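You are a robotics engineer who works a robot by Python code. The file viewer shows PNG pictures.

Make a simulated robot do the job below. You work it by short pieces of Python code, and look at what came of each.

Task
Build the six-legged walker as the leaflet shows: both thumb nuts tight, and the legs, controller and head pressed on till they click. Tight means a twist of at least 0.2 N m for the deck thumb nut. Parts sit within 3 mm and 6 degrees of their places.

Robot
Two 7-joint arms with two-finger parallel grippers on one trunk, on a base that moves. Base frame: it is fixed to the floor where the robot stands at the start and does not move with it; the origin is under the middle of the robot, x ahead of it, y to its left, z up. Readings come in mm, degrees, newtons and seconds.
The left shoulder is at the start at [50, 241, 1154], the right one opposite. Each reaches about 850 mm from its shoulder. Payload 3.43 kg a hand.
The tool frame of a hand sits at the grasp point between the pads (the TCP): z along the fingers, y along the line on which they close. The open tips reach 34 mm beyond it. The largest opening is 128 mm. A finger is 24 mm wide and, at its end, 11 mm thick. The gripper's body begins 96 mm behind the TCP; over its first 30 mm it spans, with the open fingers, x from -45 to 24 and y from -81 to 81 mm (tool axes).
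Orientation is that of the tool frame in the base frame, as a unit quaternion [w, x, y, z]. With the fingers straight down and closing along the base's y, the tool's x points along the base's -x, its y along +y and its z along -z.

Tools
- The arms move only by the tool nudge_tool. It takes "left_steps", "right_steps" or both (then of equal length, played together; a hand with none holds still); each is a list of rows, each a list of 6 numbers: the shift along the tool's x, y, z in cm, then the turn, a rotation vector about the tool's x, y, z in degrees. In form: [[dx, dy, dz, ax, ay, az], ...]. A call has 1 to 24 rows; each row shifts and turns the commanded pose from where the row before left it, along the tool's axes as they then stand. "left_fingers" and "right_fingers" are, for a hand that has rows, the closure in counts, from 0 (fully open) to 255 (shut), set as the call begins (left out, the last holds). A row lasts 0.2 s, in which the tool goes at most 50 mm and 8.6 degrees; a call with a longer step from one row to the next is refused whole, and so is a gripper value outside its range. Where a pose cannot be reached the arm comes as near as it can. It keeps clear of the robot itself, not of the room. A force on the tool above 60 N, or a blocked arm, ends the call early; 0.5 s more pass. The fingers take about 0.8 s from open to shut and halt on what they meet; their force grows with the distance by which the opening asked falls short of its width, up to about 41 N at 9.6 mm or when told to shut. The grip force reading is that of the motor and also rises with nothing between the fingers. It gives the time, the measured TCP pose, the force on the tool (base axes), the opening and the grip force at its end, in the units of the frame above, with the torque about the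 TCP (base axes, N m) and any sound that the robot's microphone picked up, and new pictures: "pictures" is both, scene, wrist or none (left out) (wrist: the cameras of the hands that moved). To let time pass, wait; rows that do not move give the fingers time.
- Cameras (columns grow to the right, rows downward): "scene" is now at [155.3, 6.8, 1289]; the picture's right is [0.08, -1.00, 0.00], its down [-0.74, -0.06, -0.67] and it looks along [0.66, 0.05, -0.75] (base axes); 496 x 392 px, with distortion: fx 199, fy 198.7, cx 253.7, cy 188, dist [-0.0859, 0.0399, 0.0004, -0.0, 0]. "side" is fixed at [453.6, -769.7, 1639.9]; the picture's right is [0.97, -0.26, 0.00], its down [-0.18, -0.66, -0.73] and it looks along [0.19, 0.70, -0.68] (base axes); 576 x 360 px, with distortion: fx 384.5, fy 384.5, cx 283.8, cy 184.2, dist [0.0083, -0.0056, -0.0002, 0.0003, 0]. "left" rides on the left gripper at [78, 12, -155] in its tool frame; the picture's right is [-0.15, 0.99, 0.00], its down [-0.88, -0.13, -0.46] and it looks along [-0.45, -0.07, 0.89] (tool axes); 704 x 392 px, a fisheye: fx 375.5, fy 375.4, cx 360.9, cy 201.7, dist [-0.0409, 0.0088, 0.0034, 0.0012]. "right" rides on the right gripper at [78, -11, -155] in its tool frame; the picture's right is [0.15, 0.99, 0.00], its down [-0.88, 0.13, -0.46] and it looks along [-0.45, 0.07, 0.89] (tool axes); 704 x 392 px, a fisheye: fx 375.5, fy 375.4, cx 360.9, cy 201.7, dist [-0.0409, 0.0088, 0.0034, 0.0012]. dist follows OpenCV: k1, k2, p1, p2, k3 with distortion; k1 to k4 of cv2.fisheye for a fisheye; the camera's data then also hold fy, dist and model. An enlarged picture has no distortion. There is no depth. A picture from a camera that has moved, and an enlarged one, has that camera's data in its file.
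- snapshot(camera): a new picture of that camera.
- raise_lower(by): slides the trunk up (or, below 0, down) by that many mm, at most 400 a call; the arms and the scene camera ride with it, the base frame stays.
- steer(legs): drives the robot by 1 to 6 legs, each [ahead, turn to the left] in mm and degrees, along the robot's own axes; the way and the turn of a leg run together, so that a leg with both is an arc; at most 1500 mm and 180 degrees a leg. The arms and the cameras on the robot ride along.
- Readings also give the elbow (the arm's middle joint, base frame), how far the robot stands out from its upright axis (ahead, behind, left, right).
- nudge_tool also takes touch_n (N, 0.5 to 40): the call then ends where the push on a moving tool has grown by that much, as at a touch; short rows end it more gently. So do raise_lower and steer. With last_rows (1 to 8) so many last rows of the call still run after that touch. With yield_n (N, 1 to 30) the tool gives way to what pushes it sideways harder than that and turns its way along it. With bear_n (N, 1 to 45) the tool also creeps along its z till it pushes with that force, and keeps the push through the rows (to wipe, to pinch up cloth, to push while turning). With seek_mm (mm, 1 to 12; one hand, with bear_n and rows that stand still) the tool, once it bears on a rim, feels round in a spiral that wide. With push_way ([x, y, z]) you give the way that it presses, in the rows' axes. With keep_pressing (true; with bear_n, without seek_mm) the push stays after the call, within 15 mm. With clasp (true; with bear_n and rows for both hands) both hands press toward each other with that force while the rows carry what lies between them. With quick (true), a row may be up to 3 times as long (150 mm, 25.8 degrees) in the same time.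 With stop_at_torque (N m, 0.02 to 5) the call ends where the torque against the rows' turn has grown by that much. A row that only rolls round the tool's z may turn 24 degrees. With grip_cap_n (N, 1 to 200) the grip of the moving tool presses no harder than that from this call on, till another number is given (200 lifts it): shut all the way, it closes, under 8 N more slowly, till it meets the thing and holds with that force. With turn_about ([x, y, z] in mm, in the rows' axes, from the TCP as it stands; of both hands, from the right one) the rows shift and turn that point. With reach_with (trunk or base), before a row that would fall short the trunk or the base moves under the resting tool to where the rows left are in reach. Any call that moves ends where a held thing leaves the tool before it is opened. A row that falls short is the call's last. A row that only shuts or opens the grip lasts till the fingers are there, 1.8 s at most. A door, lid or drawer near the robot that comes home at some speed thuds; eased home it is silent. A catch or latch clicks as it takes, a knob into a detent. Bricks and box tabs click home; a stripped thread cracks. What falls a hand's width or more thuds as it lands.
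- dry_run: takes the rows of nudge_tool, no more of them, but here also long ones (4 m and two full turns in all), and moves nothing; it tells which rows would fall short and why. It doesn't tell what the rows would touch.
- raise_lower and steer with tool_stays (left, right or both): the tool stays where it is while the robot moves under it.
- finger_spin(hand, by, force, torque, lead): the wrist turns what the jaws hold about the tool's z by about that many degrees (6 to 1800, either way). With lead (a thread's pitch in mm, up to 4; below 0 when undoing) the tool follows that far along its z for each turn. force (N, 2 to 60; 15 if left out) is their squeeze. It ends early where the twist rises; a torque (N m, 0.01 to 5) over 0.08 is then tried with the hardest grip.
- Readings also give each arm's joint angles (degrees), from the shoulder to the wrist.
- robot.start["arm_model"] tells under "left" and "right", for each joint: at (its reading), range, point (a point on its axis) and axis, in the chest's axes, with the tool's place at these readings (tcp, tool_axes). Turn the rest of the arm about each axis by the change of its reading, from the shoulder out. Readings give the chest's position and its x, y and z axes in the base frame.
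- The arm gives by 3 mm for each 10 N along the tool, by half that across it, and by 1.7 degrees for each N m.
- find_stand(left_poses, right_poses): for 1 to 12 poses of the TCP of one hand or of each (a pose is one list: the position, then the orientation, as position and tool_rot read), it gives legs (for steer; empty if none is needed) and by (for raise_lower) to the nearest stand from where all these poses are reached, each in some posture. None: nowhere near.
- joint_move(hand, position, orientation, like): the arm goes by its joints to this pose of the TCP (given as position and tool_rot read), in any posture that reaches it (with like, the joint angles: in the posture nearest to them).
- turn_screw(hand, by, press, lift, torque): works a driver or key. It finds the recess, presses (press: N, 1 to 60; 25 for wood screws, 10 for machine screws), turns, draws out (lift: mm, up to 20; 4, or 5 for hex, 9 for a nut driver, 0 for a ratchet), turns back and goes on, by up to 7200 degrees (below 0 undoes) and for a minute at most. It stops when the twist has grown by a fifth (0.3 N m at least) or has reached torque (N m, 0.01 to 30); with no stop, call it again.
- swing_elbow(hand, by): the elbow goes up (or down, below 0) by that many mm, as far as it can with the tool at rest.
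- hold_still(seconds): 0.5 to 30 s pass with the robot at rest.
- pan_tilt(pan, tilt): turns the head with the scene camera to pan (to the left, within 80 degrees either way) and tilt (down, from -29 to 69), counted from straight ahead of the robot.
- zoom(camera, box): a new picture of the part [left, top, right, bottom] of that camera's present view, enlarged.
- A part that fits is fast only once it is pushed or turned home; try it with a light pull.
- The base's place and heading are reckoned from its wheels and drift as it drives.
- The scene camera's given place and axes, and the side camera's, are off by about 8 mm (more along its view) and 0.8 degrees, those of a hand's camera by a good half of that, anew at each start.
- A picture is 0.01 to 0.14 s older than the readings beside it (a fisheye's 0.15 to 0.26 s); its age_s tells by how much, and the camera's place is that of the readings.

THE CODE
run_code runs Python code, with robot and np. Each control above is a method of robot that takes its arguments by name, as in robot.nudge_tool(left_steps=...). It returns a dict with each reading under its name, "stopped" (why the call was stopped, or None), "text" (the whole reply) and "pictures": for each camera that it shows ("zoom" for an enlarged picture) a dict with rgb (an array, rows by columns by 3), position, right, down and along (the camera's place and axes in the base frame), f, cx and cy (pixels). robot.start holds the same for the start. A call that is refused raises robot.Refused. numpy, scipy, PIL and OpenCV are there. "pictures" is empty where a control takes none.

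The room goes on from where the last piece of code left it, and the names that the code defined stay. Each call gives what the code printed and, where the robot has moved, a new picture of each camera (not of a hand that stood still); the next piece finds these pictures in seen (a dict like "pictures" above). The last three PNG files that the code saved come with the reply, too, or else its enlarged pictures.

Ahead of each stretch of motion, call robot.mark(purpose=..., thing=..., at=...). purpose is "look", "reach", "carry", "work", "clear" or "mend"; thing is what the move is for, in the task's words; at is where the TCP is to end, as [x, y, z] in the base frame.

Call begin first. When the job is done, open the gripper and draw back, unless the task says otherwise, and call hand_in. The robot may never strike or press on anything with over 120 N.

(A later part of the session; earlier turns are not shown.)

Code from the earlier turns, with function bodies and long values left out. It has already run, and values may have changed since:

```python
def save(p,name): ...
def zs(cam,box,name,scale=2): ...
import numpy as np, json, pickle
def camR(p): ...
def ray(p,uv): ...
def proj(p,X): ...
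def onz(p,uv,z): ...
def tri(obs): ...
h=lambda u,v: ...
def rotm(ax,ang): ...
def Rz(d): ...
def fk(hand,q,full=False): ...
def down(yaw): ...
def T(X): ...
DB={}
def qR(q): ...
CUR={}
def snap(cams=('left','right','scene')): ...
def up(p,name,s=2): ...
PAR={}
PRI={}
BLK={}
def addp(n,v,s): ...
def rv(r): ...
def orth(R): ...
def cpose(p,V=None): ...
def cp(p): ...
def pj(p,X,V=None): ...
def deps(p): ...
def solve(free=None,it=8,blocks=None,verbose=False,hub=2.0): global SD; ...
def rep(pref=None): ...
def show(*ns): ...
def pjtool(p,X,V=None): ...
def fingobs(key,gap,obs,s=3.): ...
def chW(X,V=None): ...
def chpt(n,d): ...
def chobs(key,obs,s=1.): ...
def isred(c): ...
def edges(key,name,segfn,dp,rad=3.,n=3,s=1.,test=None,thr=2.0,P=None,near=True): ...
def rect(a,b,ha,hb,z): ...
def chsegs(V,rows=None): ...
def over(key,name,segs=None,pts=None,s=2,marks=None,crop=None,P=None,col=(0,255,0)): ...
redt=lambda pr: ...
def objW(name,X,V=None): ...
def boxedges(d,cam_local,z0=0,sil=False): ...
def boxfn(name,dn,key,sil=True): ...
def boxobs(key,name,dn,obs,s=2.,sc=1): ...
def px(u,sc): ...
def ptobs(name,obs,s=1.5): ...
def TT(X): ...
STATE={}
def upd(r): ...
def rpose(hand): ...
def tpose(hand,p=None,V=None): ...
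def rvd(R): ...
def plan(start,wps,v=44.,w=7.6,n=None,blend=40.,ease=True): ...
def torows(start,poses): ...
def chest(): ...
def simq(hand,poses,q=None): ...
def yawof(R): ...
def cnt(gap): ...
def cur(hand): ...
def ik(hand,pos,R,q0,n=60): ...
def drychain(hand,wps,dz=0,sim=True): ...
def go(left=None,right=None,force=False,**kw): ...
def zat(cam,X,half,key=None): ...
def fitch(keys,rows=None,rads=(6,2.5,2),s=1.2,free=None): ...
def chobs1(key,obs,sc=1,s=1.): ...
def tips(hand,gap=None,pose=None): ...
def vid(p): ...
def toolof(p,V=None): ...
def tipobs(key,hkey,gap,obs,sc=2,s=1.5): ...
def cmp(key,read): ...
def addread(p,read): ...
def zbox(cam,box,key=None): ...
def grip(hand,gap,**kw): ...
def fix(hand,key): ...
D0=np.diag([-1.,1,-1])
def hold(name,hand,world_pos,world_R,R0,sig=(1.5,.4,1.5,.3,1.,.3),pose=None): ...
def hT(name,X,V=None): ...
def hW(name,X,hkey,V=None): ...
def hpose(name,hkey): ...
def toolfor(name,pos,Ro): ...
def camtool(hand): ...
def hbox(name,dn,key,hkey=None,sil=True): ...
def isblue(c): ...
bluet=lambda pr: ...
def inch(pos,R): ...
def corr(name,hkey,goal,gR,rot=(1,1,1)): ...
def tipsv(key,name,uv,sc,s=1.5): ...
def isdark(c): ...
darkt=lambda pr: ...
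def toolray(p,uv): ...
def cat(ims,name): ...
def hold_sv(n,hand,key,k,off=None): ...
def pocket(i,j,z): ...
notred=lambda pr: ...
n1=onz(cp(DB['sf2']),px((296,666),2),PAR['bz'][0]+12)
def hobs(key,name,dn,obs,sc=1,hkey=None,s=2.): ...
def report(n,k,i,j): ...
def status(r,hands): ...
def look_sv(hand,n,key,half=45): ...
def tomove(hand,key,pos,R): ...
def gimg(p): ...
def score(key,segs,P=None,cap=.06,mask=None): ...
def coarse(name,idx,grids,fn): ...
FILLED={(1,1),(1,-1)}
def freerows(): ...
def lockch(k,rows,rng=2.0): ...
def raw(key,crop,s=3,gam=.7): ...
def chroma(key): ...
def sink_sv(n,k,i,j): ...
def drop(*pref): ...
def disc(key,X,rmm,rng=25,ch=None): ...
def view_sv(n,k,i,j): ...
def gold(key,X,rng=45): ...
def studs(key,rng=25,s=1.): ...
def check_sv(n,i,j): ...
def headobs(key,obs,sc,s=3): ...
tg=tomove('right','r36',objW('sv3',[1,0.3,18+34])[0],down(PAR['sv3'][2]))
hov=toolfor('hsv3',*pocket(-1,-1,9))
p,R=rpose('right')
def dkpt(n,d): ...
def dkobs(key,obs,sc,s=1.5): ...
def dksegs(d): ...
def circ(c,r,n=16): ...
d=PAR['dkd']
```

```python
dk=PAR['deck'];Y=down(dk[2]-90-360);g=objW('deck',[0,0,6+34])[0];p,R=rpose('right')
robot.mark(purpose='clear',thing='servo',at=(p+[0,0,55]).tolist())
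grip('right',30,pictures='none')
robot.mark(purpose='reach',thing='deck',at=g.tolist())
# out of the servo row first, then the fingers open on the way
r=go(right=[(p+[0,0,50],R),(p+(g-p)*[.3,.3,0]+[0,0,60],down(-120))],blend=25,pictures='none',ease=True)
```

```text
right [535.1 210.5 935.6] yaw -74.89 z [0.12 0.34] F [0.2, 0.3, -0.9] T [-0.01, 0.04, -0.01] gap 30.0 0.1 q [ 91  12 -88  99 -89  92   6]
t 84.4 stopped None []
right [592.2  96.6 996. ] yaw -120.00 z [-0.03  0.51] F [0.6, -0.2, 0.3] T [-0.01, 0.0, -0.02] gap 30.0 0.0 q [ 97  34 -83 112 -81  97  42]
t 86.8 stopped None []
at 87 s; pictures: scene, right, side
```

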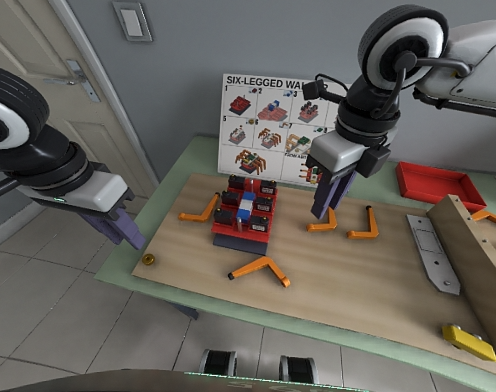

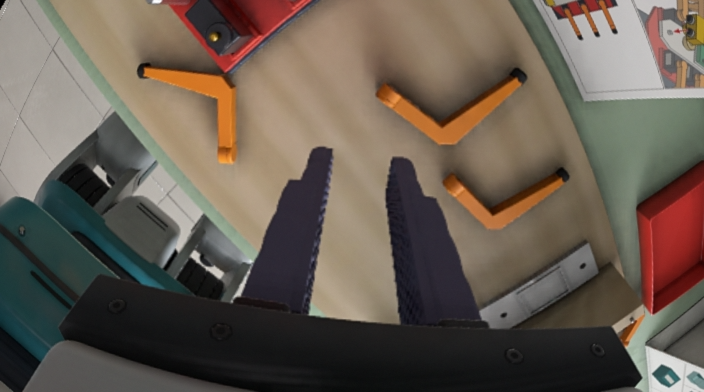

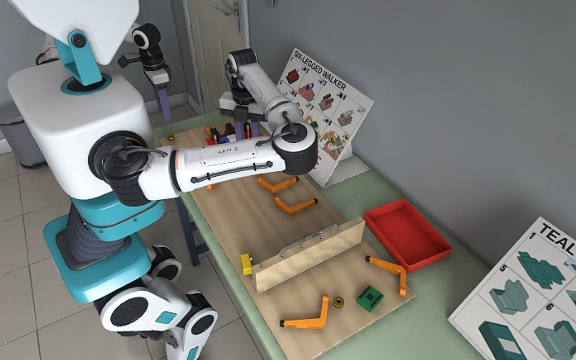

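```python
r=go(right=[(g+[0,0,110],down(-235)),(g+[0,0,70],Y),(g+[0,0,9],Y)],blend=30,rg=73,w=8.2)
snap(('scene',));zat('right',objW('deck',[0,0,6])[0],75,'r41');zat('scene',objW('deck',[0,0,12])[0],55,'s41');solve([DB['r41']['_v']])
d=PAR['dkd'];S=objW('deck',np.r_[dksegs(d),circ(dkpt(('h',-1),d),4.5),circ(dkpt(('h',1),d),4.5)].reshape(-1,3))
cat([over('r41',None,S,s=1),over('s41',None,S,s=1.6,pts=tips('right',pose=toolof(DB['r41'])))],'a.png')
```

```text
right [ 717.5 -169.6  880.3] yaw 104.79 z [-0.21 -0.27] F [0.1, -0.3, 0.4] T [-0.01, -0.01, 0.0] gap 72.4 0.1 q [ 89  77 -96 108 -92  84 130]
t 91.2 stopped None []
at 91 s; pictures: scene, right, side, a.png
```

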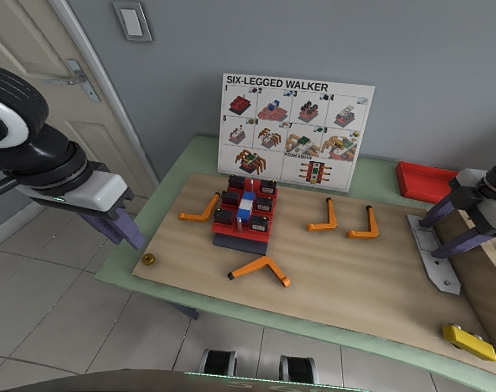

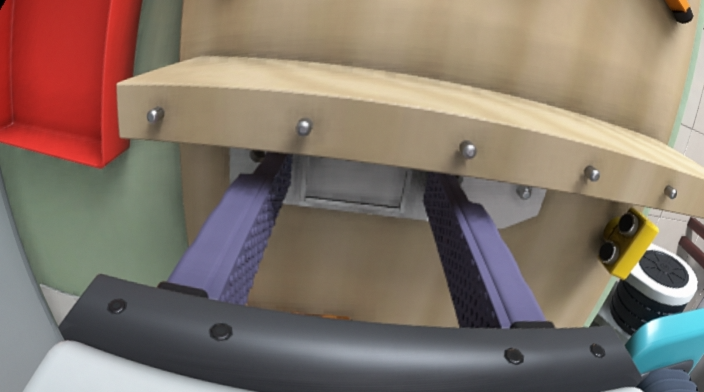

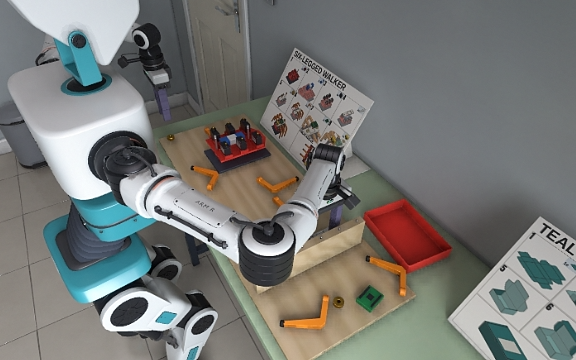

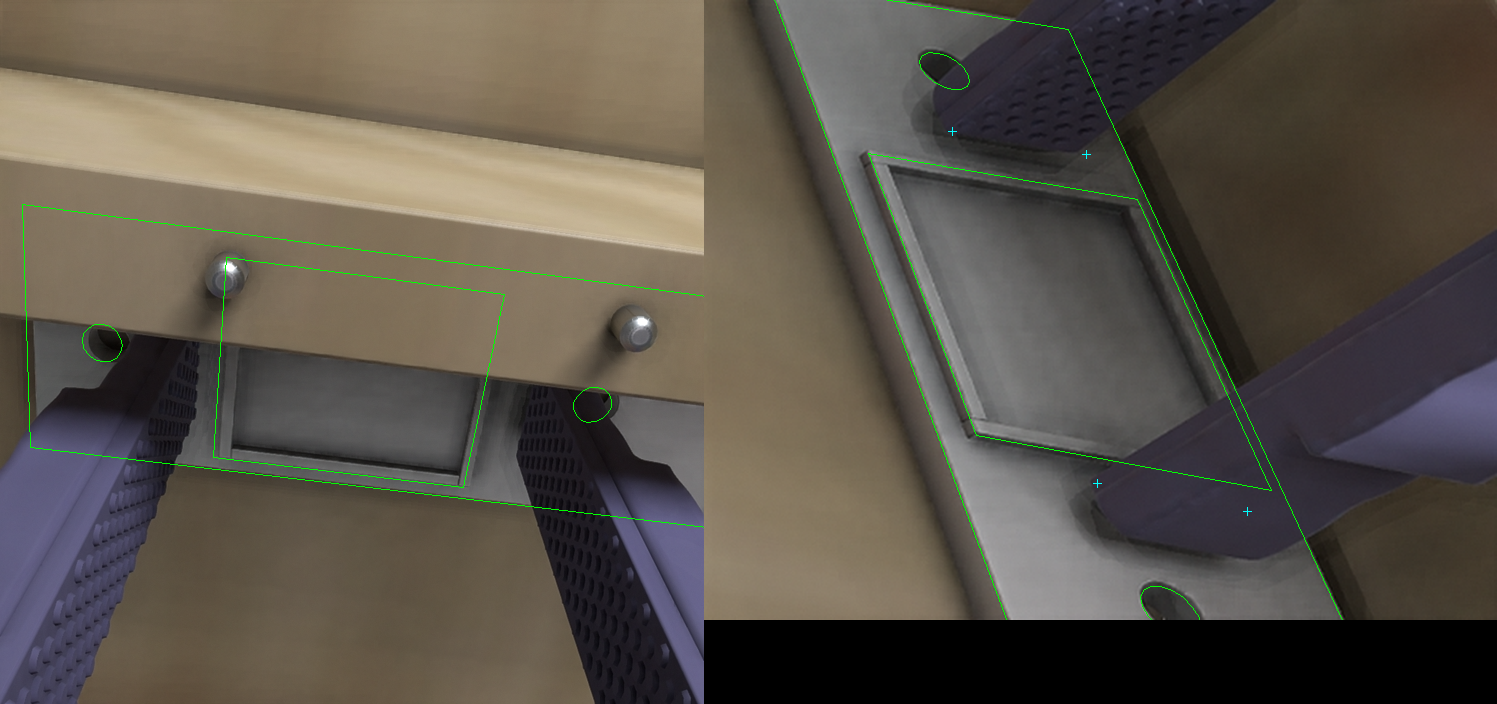

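```python
dkobs('r41',[(('F',-1,-1),(219,459)),(('F',1,-1),(468,487)),(('h',1),(599,403))],1,2);ptobs('peg4',[('r41',(638,336),1)],s=2)
solve([DB['r41']['_v']]);cmp('r41',rpose('right'))
tg=tomove('right','r41',objW('deck',[0,0,6+34+4])[0],down(PAR['deck'][2]-90));st=cur('right')
ps=plan(st,[tg],n=2,ease=False)+plan(tg,[(tg[0]-[0,0,8],tg[1])],n=5,ease=False)
r=robot.nudge_tool(right_steps=torows(st,ps),touch_n=3,pictures='wrist');upd(r);status(r,['right'])
assert r['stopped']
grip('right',0,grip_cap_n=200)
snap(('scene',));zat('scene',objW('deck',[0,0,12])[0],55,'s42');zat('right',objW('deck',[0,0,6])[0],75,'r42')
cat([over('r42',None,s=1),over('s42',None,s=1.6)],'a.png')
```

```text
r41 [ 718.33 -168.92  880.19] true-read [ 0.83  0.68 -0.11] [ 0.05 -0.04  0.01]  true-cam [ 1.07 -0.7  -0.09] [-0.13  0.02 -0.13]
right [ 718.2 -167.6  874.3] yaw 104.79 z [-0.21 -0.27] F [-1.4, -0.1, 0.4] T [0.03, -0.01, 0.0] gap 72.4 0.0 q [ 88  77 -96 107 -93  83 130]
t 92.8 stopped stopped in row 6 (right hand): the force on the tool changed by as much as was asked; the commanded pose now lies on the row's line, as far along as the tool got []
right [ 718.2 -167.4  874.3] yaw 105.11 z [ 0.02 -0.16] F [-0.5, -0.2, 0.3] T [-0.01, -0.01, 0.0] gap 60.6 40.9 q [ 88  77 -96 107 -93  83 130]
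t 94.0 stopped None []
at 94 s; pictures: scene, right, side, a.png
```

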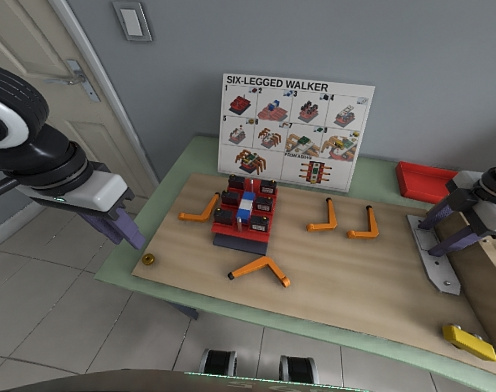

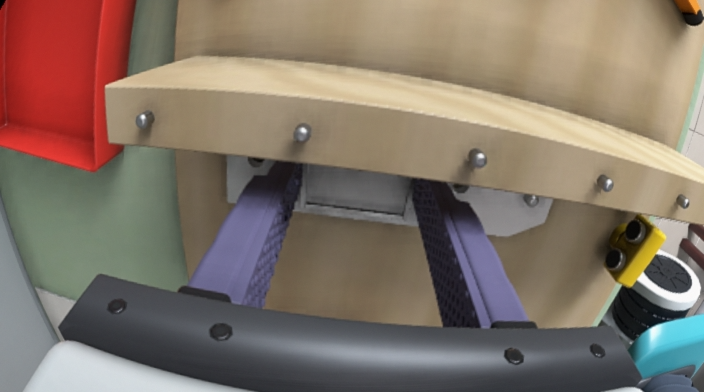

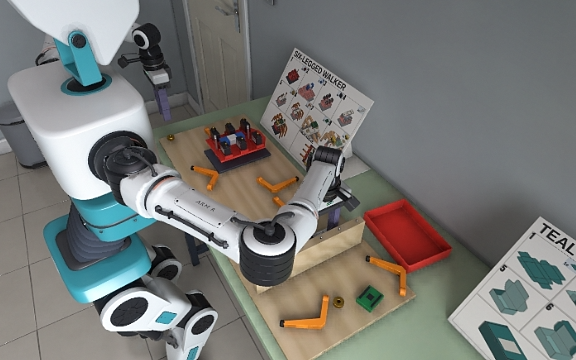

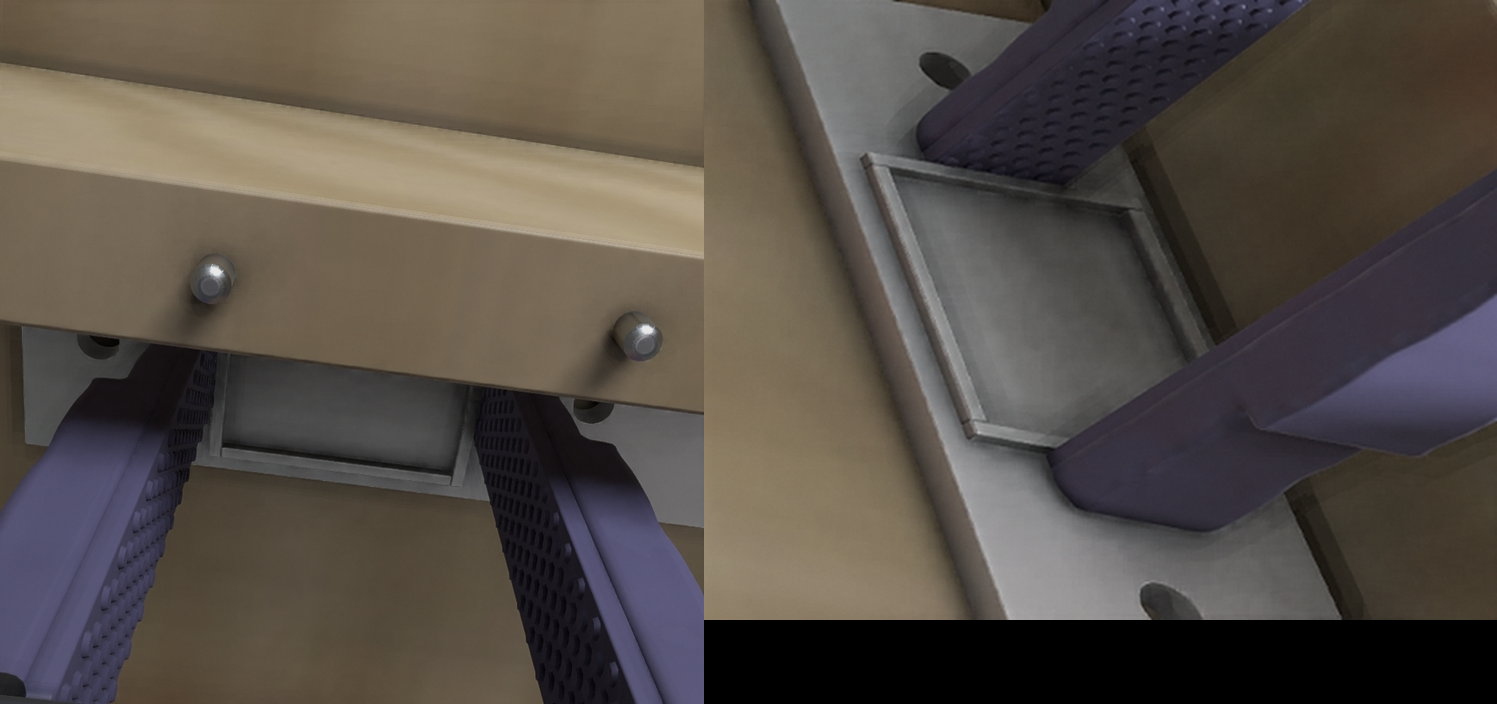

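```python
zat('scene',objW('deck',[-30,0,12])[0],26,'s42a');zat('scene',objW('deck',[36,0,12])[0],26,'s42b')
cat([raw('s41',(115,0,315,150),3.6,.6),raw('s42',(115,0,315,150),3.6,.6)],'a.png')
cat([raw('s42a',(0,0,496,388),1.4,.6),raw('s42b',(0,0,496,388),1.4,.6)],'b.png')
print(DB['s41']['position'],DB['s42']['position'],tpose('right')[0])
```

```text
[ 324.8  106.8 1288. ] [ 324.9  106.9 1288. ] [ 719.67 -167.62  873.96]
at 94 s; pictures: a.png, b.png
```

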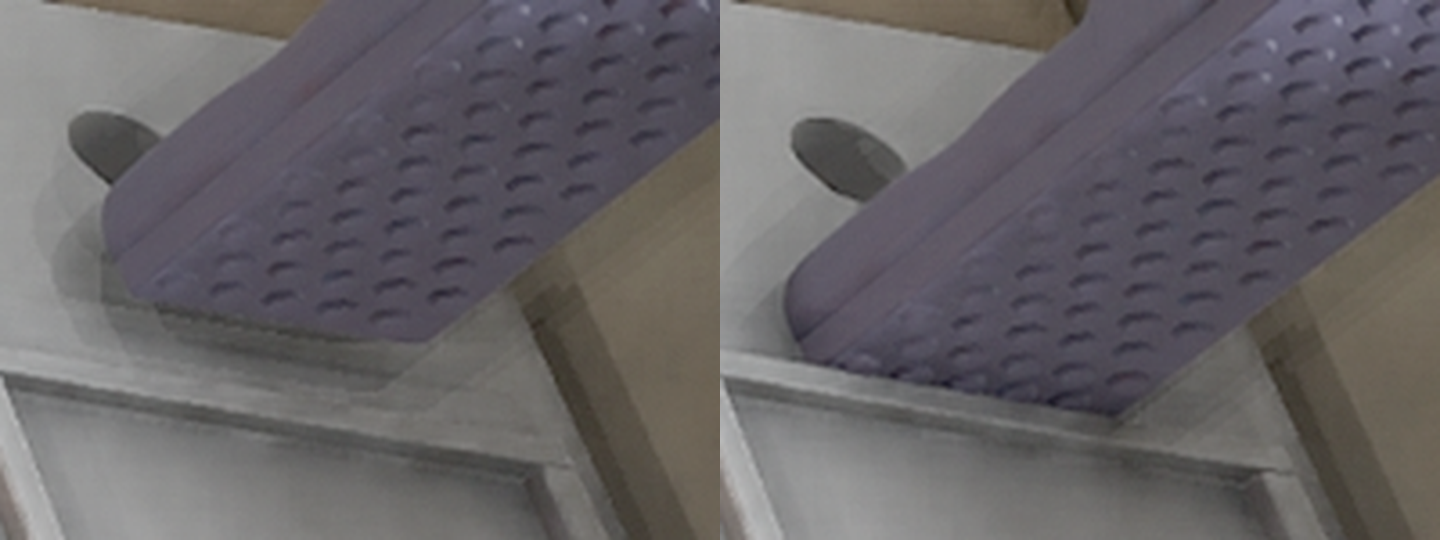

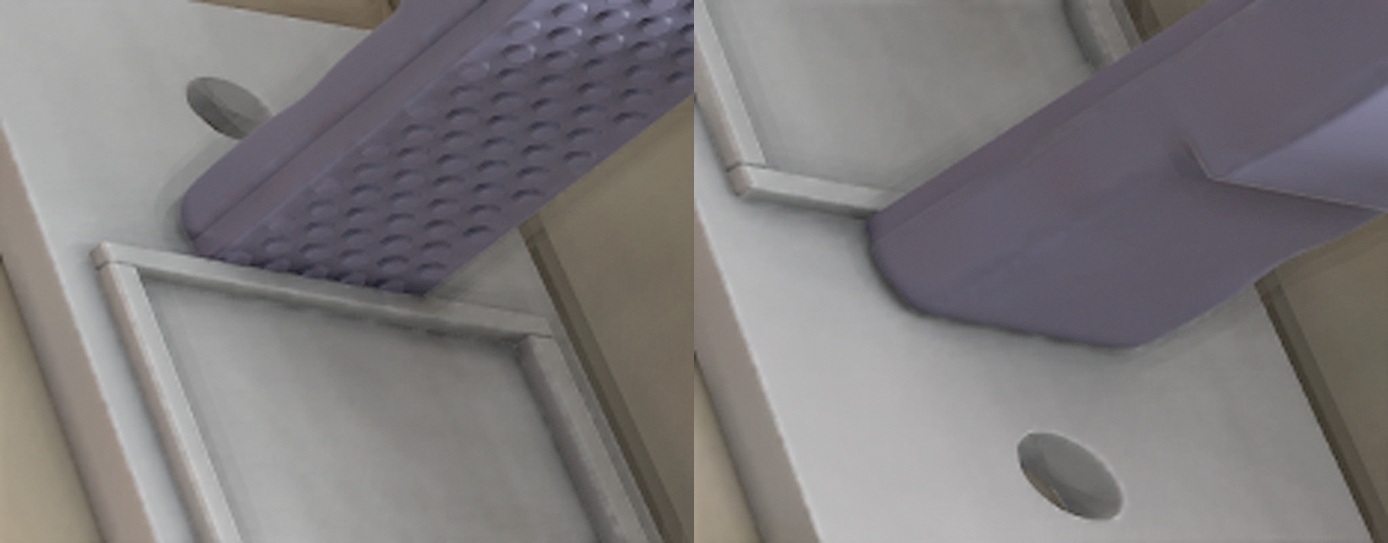

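```python
dk=PAR['deck'];p,R=rpose('right');B=Rz(15)[:,1]
hold('hdk','right',[dk[0],dk[1],PAR['bz'][0]],None,D0@Rz(90),sig=(1.5,.5,2,.5,.7,.4),pose=(np.array([718.9,-167.5,872.0]),R));PAR['hdk'][1]=0;PRI['hdk'][0][1]=0;print(PAR['hdk'])
robot.mark(purpose='carry',thing='deck',at=chW([-12,0,67])[0].tolist())
r=robot.nudge_tool(right_steps=torows((p,R),[(p+[0,0,z]+B*b,R) for z,b in((2,0),(6,1),(12,5),(18,14),(23,26),(26,35),(27,38))]),pictures='wrist');upd(r);status(r,['right'])
snap(('scene',));t=rpose('right')[0]-[0,0,36];zat('scene',t-Rz(15)[:,0]*20,105,'s43');zbox('right',[215,100,570,260],'r43');solve([DB['r43']['_v']])
d=PAR['dkd'];DS=np.r_[dksegs(d),circ(dkpt(('h',-1),d),4.5),circ(dkpt(('h',1),d),4.5)].reshape(-1,3)
over('r43','a.png',hW('hdk',DS,'r43'),s=2,crop=(0,400,1408,1000));over('s43','b.png',hW('hdk',DS,'r43'),s=1.6)
```

```text
[ 0.63  0.   40.96  0.    0.    0.  ]
right [ 708.8 -130.4  901. ] yaw 105.11 z [ 0.02 -0.16] F [0.5, 0.3, -0.1] T [-0.03, -0.03, 0.0] gap 60.6 40.4 q [ 90  72 -93 110 -91  87 136]
t 95.6 stopped None []
at 96 s; pictures: scene, right, side, a.png, b.png
```

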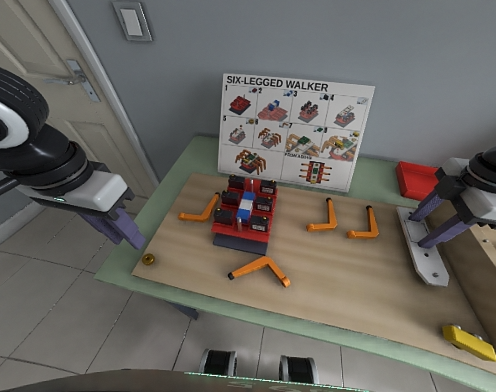

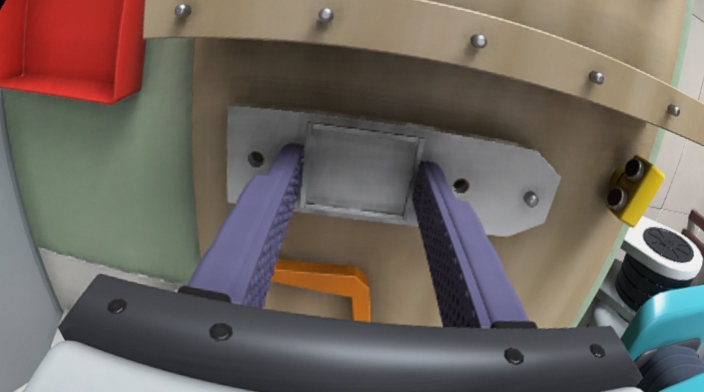

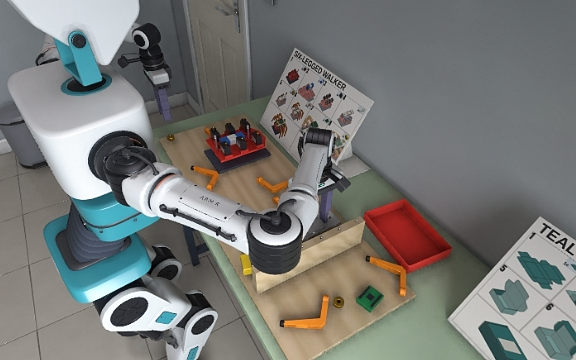

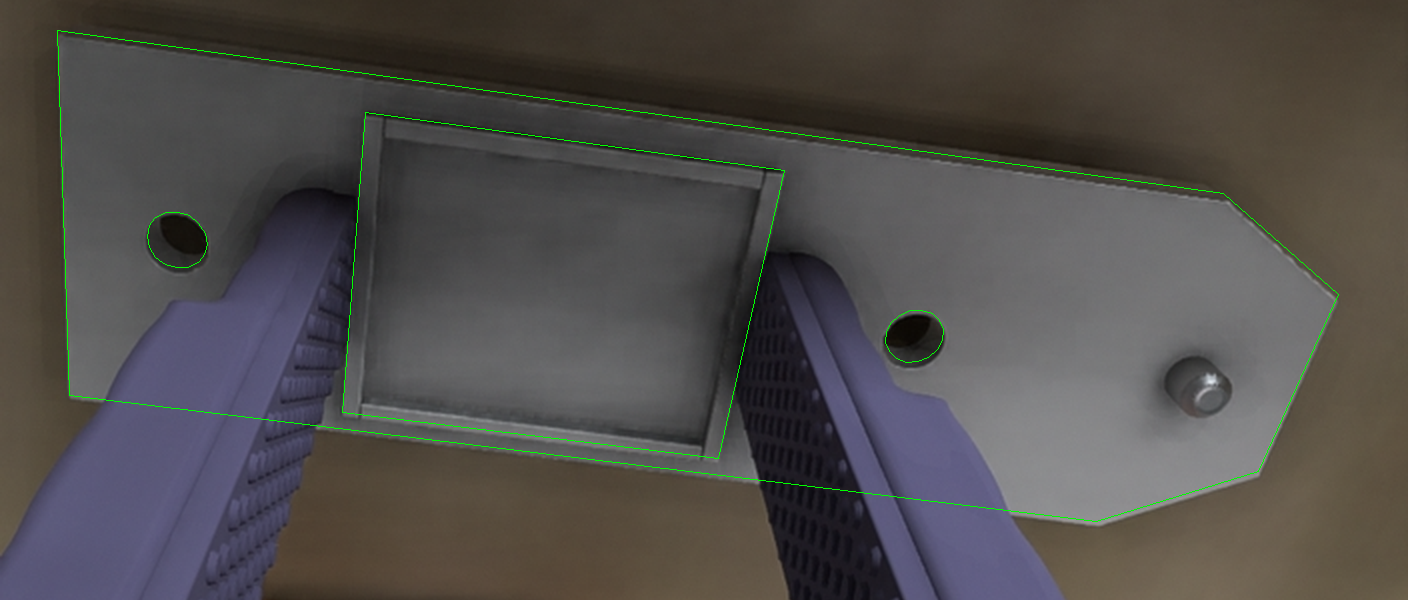

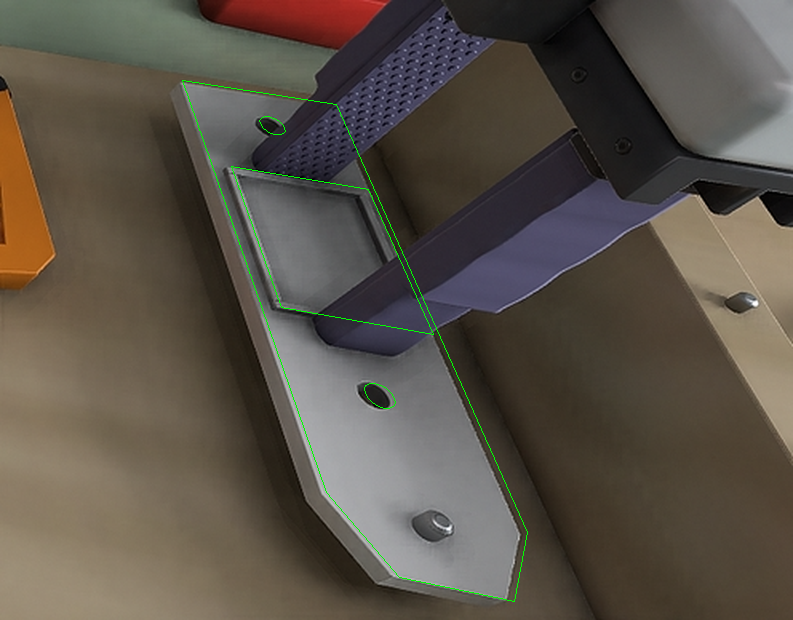

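```python
def hdkobs(key,obs,sc,hkey=None,s=1.5,off=(0,0)):
    p=DB[key];uv=px(np.array([o[1] for o in obs])+off,sc)
    if hkey is None: BLK['hdkpt_'+key]=(lambda V:((pjtool(p,hT('hdk',[dkpt(o[0],V['dkd']) for o in obs],V),V)-uv)/s).ravel(),['cam_right','mt_right','hdk','dkd'])
    else: BLK['hdkpt_'+key]=(lambda V:((pj(p,hW('hdk',[dkpt(o[0],V['dkd']) for o in obs],hkey,V),V)-uv)/s).ravel(),deps(p)+deps(DB[hkey])+['mt_right','hdk','dkd'])
hdkobs('r43',[(('r',1),(58,36)),(('r',-1),(70,398)),(('c',1),(1225,201)),(('n',1),(1335,298)),(('n',-1),(1259,475)),(('c',-1),(1100,525)),(('h',-1),(177,243)),(('h',1),(914,339)),(('p',),(1209,399)),(('F',-1,1),(367,117)),(('F',1,1),(785,174)),(('F',1,-1),(717,461)),(('F',-1,-1),(343,415))],2,off=(0,400),s=1)
hdkobs('s43',[(('r',-1),(180,80)),(('c',-1),(320,492)),(('n',-1),(391,577)),(('n',1),(507,601)),(('c',1),(522,534)),(('h',-1),(269,125)),(('h',1),(375,396))],1.6,hkey='r43',s=1)
solve(['hdk',DB['r43']['_v'],deps(DB['s43'])[1]]);show('hdk');rep(['hdk']);drop('hdkpt');PRI['hdk']=(PAR['hdk'].copy(),np.array([1,.5,1,.5,1,.4]))
d=PAR['chd'];mid=(d[10]+d[11])/2-(PAR['dkd'][4]+PAR['dkd'][5])/2
hov=toolfor('hdk',chW([mid,0,d[12]+6])[0],Rz(PAR['ch'][3]));print(hov[0],yawof(hov[1]),mid)
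def TW(x,y,z): return Rz(15)@np.array([x,y,z],float)
W=[(TW(640,-185,935),down(-197)),(TW(630,-65,993),down(-140)),(hov[0]+[0,0,10],hov[1]),hov]
go(right=W,dry=True,w=8.3,v=34,blend=22)
r=go(right=W,w=8.3,v=34,blend=22)
```

```text
hdk [ 0.11  0.18 40.83  0.14  0.2   0.13] +- [0.13 0.1  0.25 0.14 0.34 0.07]
hdkpt_r43 26 rms 0.73 max 2.5 | hdkpt_s43 14 rms 0.44 max 0.9 | 
[566.51 261.74 981.3 ] -74.80485052479855 -11.811899132487849
24 rows every row is in reach
right sim [104.51   2.59 -96.37  80.57 -74.91  87.11  -4.76] 0.0011985751975326375
right [566.  260.3 981.8] yaw -74.73 z [ 0.02 -0.16] F [0.9, -0.1, -0.6] T [0.01, 0.02, 0.01] gap 60.6 40.9 q [ 95   3 -85  81 -86  96  -3]
t 100.7 stopped None []
at 101 s; pictures: scene, right, side
```

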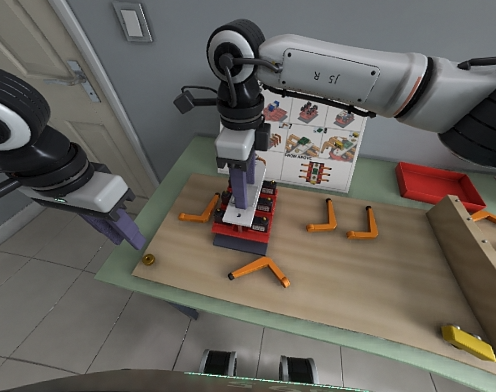

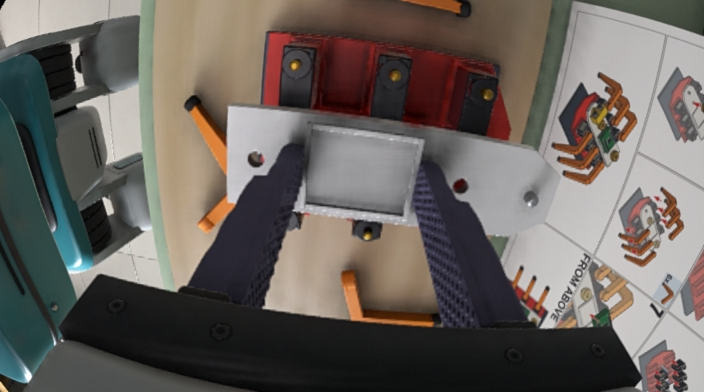

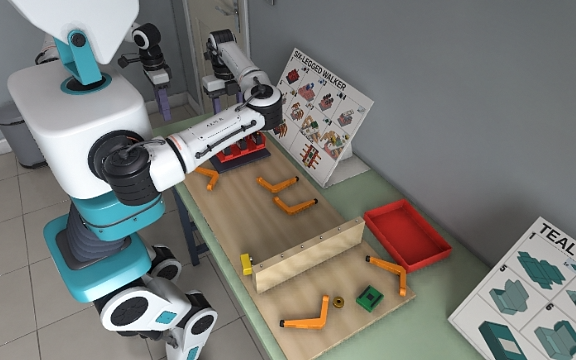

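```python
snap(('scene',));zbox('right',[215,15,570,260],'r44');zat('scene',chW([-20,0,25])[0],90,'s44');solve([DB['r44']['_v']])
def shaft(i,j,V=None): 
    V=V or PAR;return chW([i*V['chd'][0],j*(V['chd'][1]+V['svt'][0]),V['svt'][1]-9.8],V)[0]
SH=[shaft(i,j) for i in(-1,0,1) for j in(-1,1)];ST2=chW([chpt(('s',g),PAR['chd']) for g in(-1,1)])
over('r44','a.png',np.r_[hW('hdk',DS,'r44').reshape(-1,2,3),chsegs(PAR,[(-1,1),(0,1),(1,1)])[[0,1,2,3,8,9,10,11,16,17,18,19]]],s=2,crop=(0,150,1408,1100),pts=np.r_[SH,ST2])
over('s44','b.png',hW('hdk',DS,'r44'),s=2,pts=np.r_[SH,ST2])
```

```text
at 101 s; pictures: a.png, b.png
```

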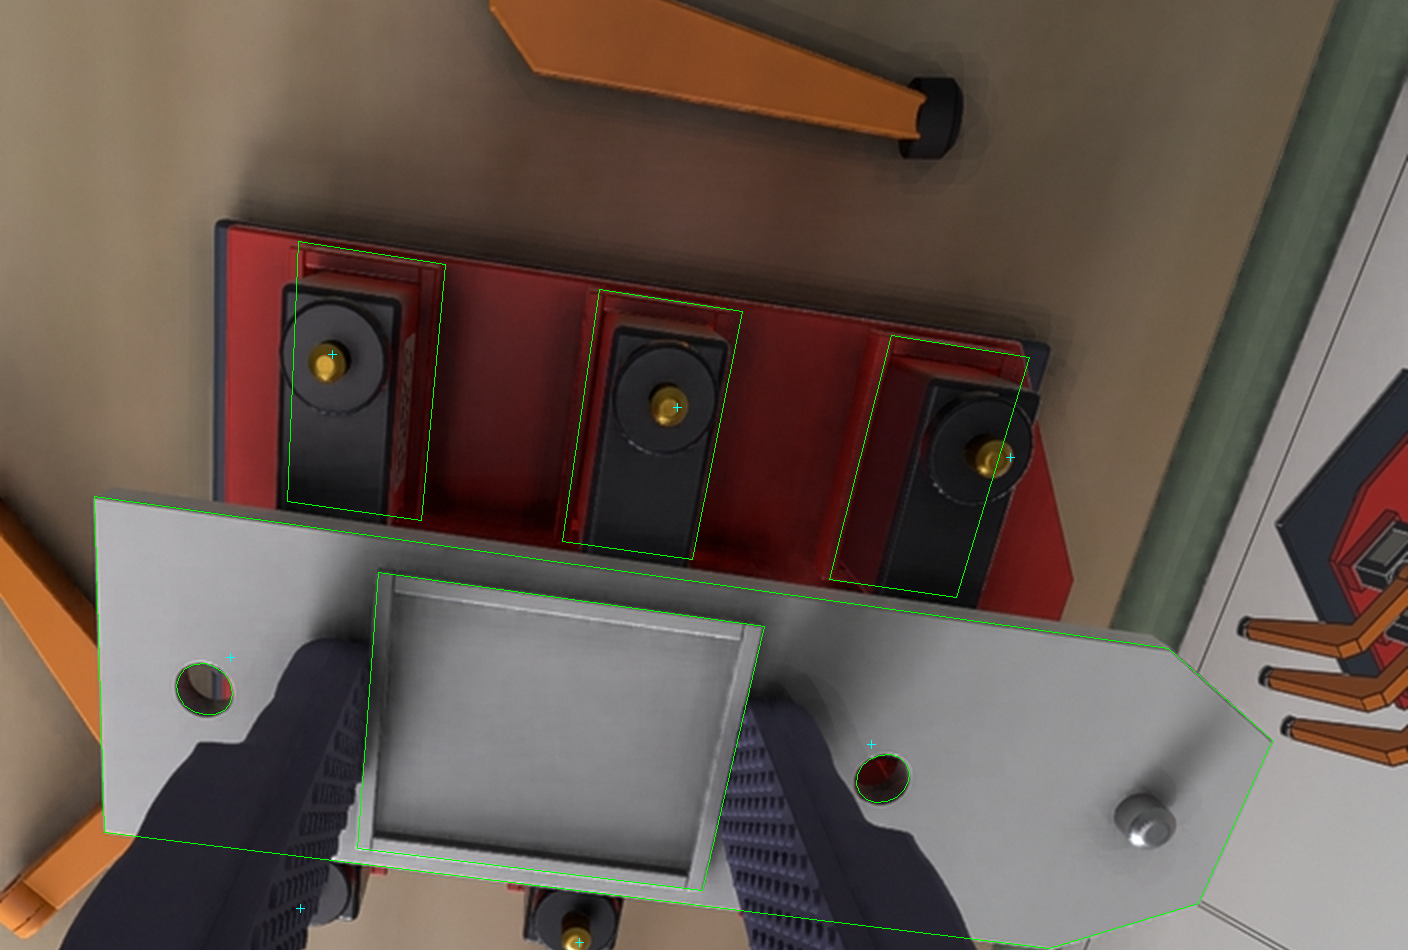

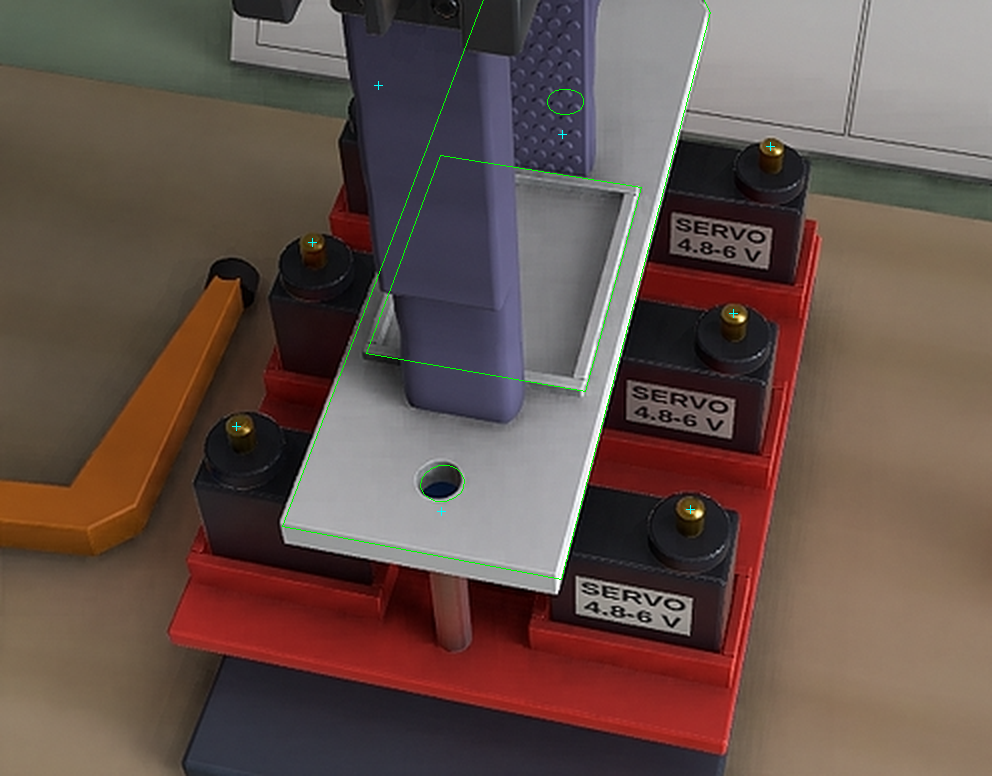

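```python
for i in(-1,0,1):
    for j in(-1,1): addp('sh%d%d'%(i,j),[0,0,0],[.6,.6,.25])
addp('shz',[39],[2])
def shaft(i,j,V=None): 
    V=V or PAR;return chW(np.array([i*V['chd'][0],j*(V['chd'][1]+9.9),V['shz'][0]])+V['sh%d%d'%(i,j)],V)[0]
def shobs(key,obs,sc,off=(0,0),s=1.):
    p=DB[key];uv=px(np.array([o[1] for o in obs])+off,sc)
    BLK['shpt_'+key]=(lambda V:((pj(p,[shaft(*o[0],V) for o in obs],V)-uv)/s).ravel(),deps(p)+['ch','chd','shz']+['sh%d%d'%o[0] for o in obs])
shobs('r44',[((-1,1),(324,366)),((0,1),(668,408)),((1,1),(1001,459)),((0,-1),(573,942))],2,(0,150))
shobs('s44',[((-1,1),(238,422)),((0,1),(313,240)),((-1,-1),(692,504)),((0,-1),(734,312)),((1,-1),(772,145))],2)
chobs('r44',[(('r',1),(230,376)),(('p',-1,1,-1,1),(292,397)),(('p',0,1,-1,1),(593,443))],s=1.5)
chobs('s44',[(('r',-1),(726,745)),(('r',1),(168,631))],s=1.5)
hdkobs('s44',[(('r',1),(281,523)),(('r',-1),(559,576)),(('h',-1),(439,480)),(('F',-1,-1),(582,389)),(('F',1,-1),(637,186))],2,hkey='r44',s=1)
hdkobs('r44',[(('r',1),(95,497)),(('r',-1),(104,833)),(('c',1),(1170,650)),(('n',1),(1272,741)),(('n',-1),(1200,903)),(('h',-1),(205,689)),(('h',1),(883,778)),(('p',),(1156,831)),(('F',-1,1),(379,572)),(('F',1,1),(764,627)),(('F',1,-1),(702,890)),(('F',-1,-1),(358,849))],2,off=(0,150),s=1)
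rows=[(-1,1),(-1,-1),(0,-1),(1,-1),(0,1),(1,1)]
def outsegs(V,rows=rows): return chsegs(V,rows).reshape(-1,8,2,3)[:,:4].reshape(-1,2,3)
solve()
for k in('r44','s44'): edges(k,'che',outsegs,['ch','chd'],rad=2,s=1.5,test=redt)
solve();rep(['shpt','hdk','che_r44','che_s44','chpt_r44','chpt_s44','read_'+DB['r44']['_v']]);show('hdk','shz','dkd')
C=Rz(PAR['ch'][3])
for g in(-1,1): print('hole-stud',g,C.T@(hW('hdk',dkpt(('h',g),PAR['dkd']),'r44')[0]-chW(chpt(('s',g),PAR['chd']))[0]))
print(inch(*hpose('hdk','r44')))
```

```text
read_v41_right 6 rms 0.89 max 1.2 | shpt_r44 8 rms 0.77 max 1.4 | shpt_s44 10 rms 0.64 max 1.1 | chpt_r44 6 rms 0.51 max 0.9 | chpt_s44 4 rms 0.40 max 0.6 | hdkpt_s44 10 rms 0.64 max 1.3 | hdkpt_r44 24 rms 0.39 max 0.8 | che_r44 17 rms 0.57 max 0.9 | che_s44 21 rms 0.44 max 0.7 | 
hdk [ 0.14  0.15 40.89 -0.02  0.25  0.11] +- [0.18 0.14 0.44 0.18 0.43 0.1 ]
shz [40.13] +- [0.44]
dkd [  5.99   3.    30.21  24.22  56.9  -57.22 101.77   7.37 -74.1   28.93 119.53  15.93  96.23] +- [0.33 0.2  0.09 0.09 0.2  0.19 0.24 0.44 0.18 0.1  0.24 0.13 0.22]
hole-stud -1 [-0.41 -0.7  12.47]
hole-stud 1 [ 0.1  -0.7  12.58]
(array([-11.94,  -0.69,  49.16]), array([ 0.1 , -0.06, -0.  ]))
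at 101 s; pictures: none, as the robot has not moved
```

```python
d=PAR['chd'];mid=(d[10]+d[11])/2-(PAR['dkd'][4]+PAR['dkd'][5])/2
p1,R1=corr('hdk','r44',chW([mid,0,45])[0],C,rot=(.5,.5,1));st=cur('right')
robot.mark(purpose='carry',thing='deck',at=(p1-[0,0,18]).tolist())
ps=plan(st,[(p1,R1)],n=2,ease=False)+plan((p1,R1),[(p1-[0,0,22],R1)],n=6,ease=False)
r=robot.nudge_tool(right_steps=torows(st,ps),touch_n=5,pictures='wrist');upd(r);status(r,['right'])
print('deck bottom',45-(p1[2]-rpose('right')[0][2]))
snap(('scene',));up(zat('scene',chW([-20,0,25])[0],90,'s45'),'a.png',1.6);zbox('right',[215,15,570,260],'r45')
```

```text
right [566.5 259.9 962.6] yaw -75.05 z [0.07 0.09] F [0.5, -0.4, 0.9] T [0.06, -0.05, -0.02] gap 60.6 41.2 q [ 93   3 -86  82 -87  94  -3]
t 102.9 stopped stopped in row 8 (right hand): the force on the tool changed by as much as was asked; the commanded pose now lies on the row's line, as far along as the tool got []
deck bottom 29.956585921907845
at 103 s; pictures: scene, right, side, a.png
```

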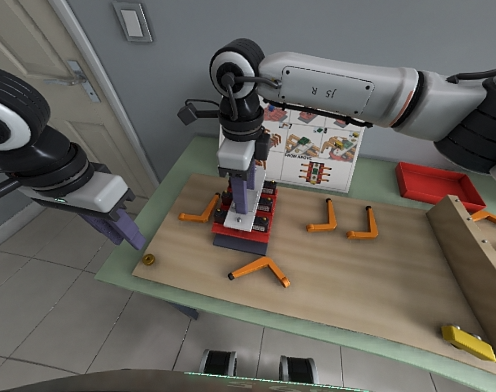

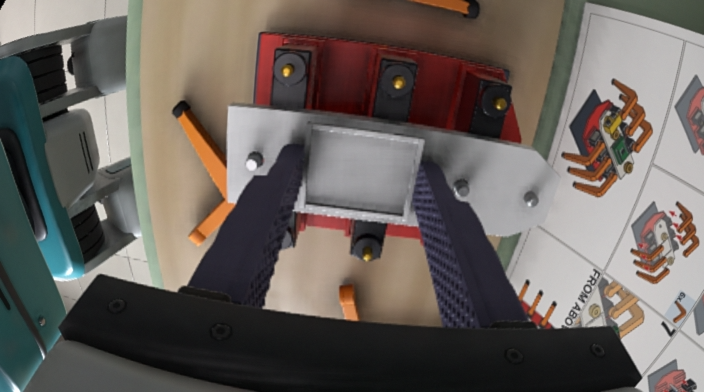

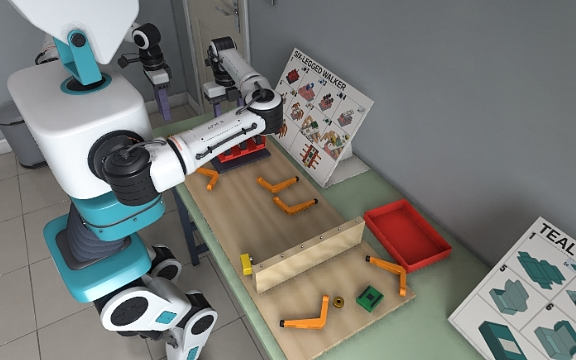

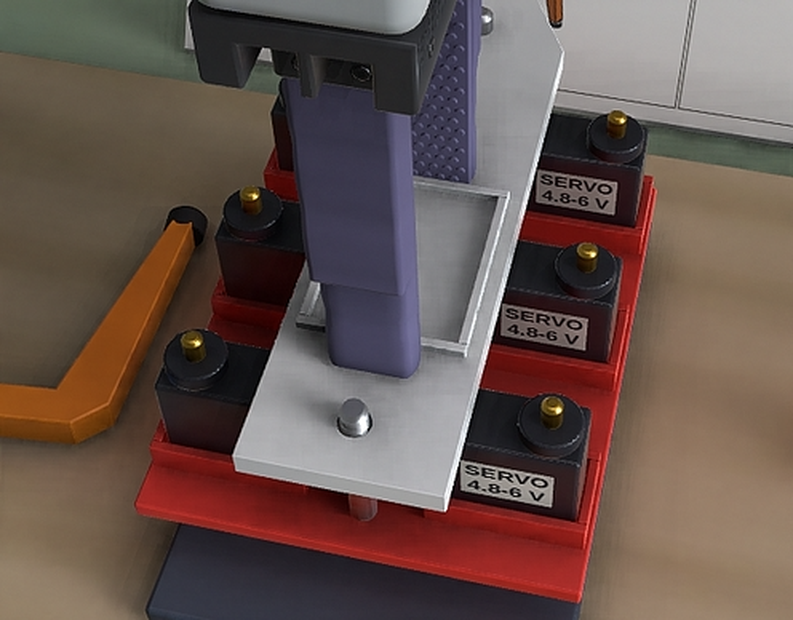

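```python
r=robot.snapshot(camera='left');CUR['left']=r['pictures']['left'];print(rpose('left'),STATE['left_finger_gap'])
zat('left',[n1[0],n1[1],838],24,'l46');zat('scene',[n1[0],n1[1],838],24,'s46')
cat([over('l46',None,s=1),over('s46',None,s=1.4)],'a.png');cat([over('r13c',None,s=1),over('r21c',None,s=1)],'b.png')
```

```text
(array([366.6, 410.9, 960.8]), array([[-0.97, -0.26,  0.  ],
       [-0.26,  0.97, -0.  ],
       [ 0.  , -0.  , -1.  ]])) 36.2
at 103 s; pictures: a.png, b.png
```

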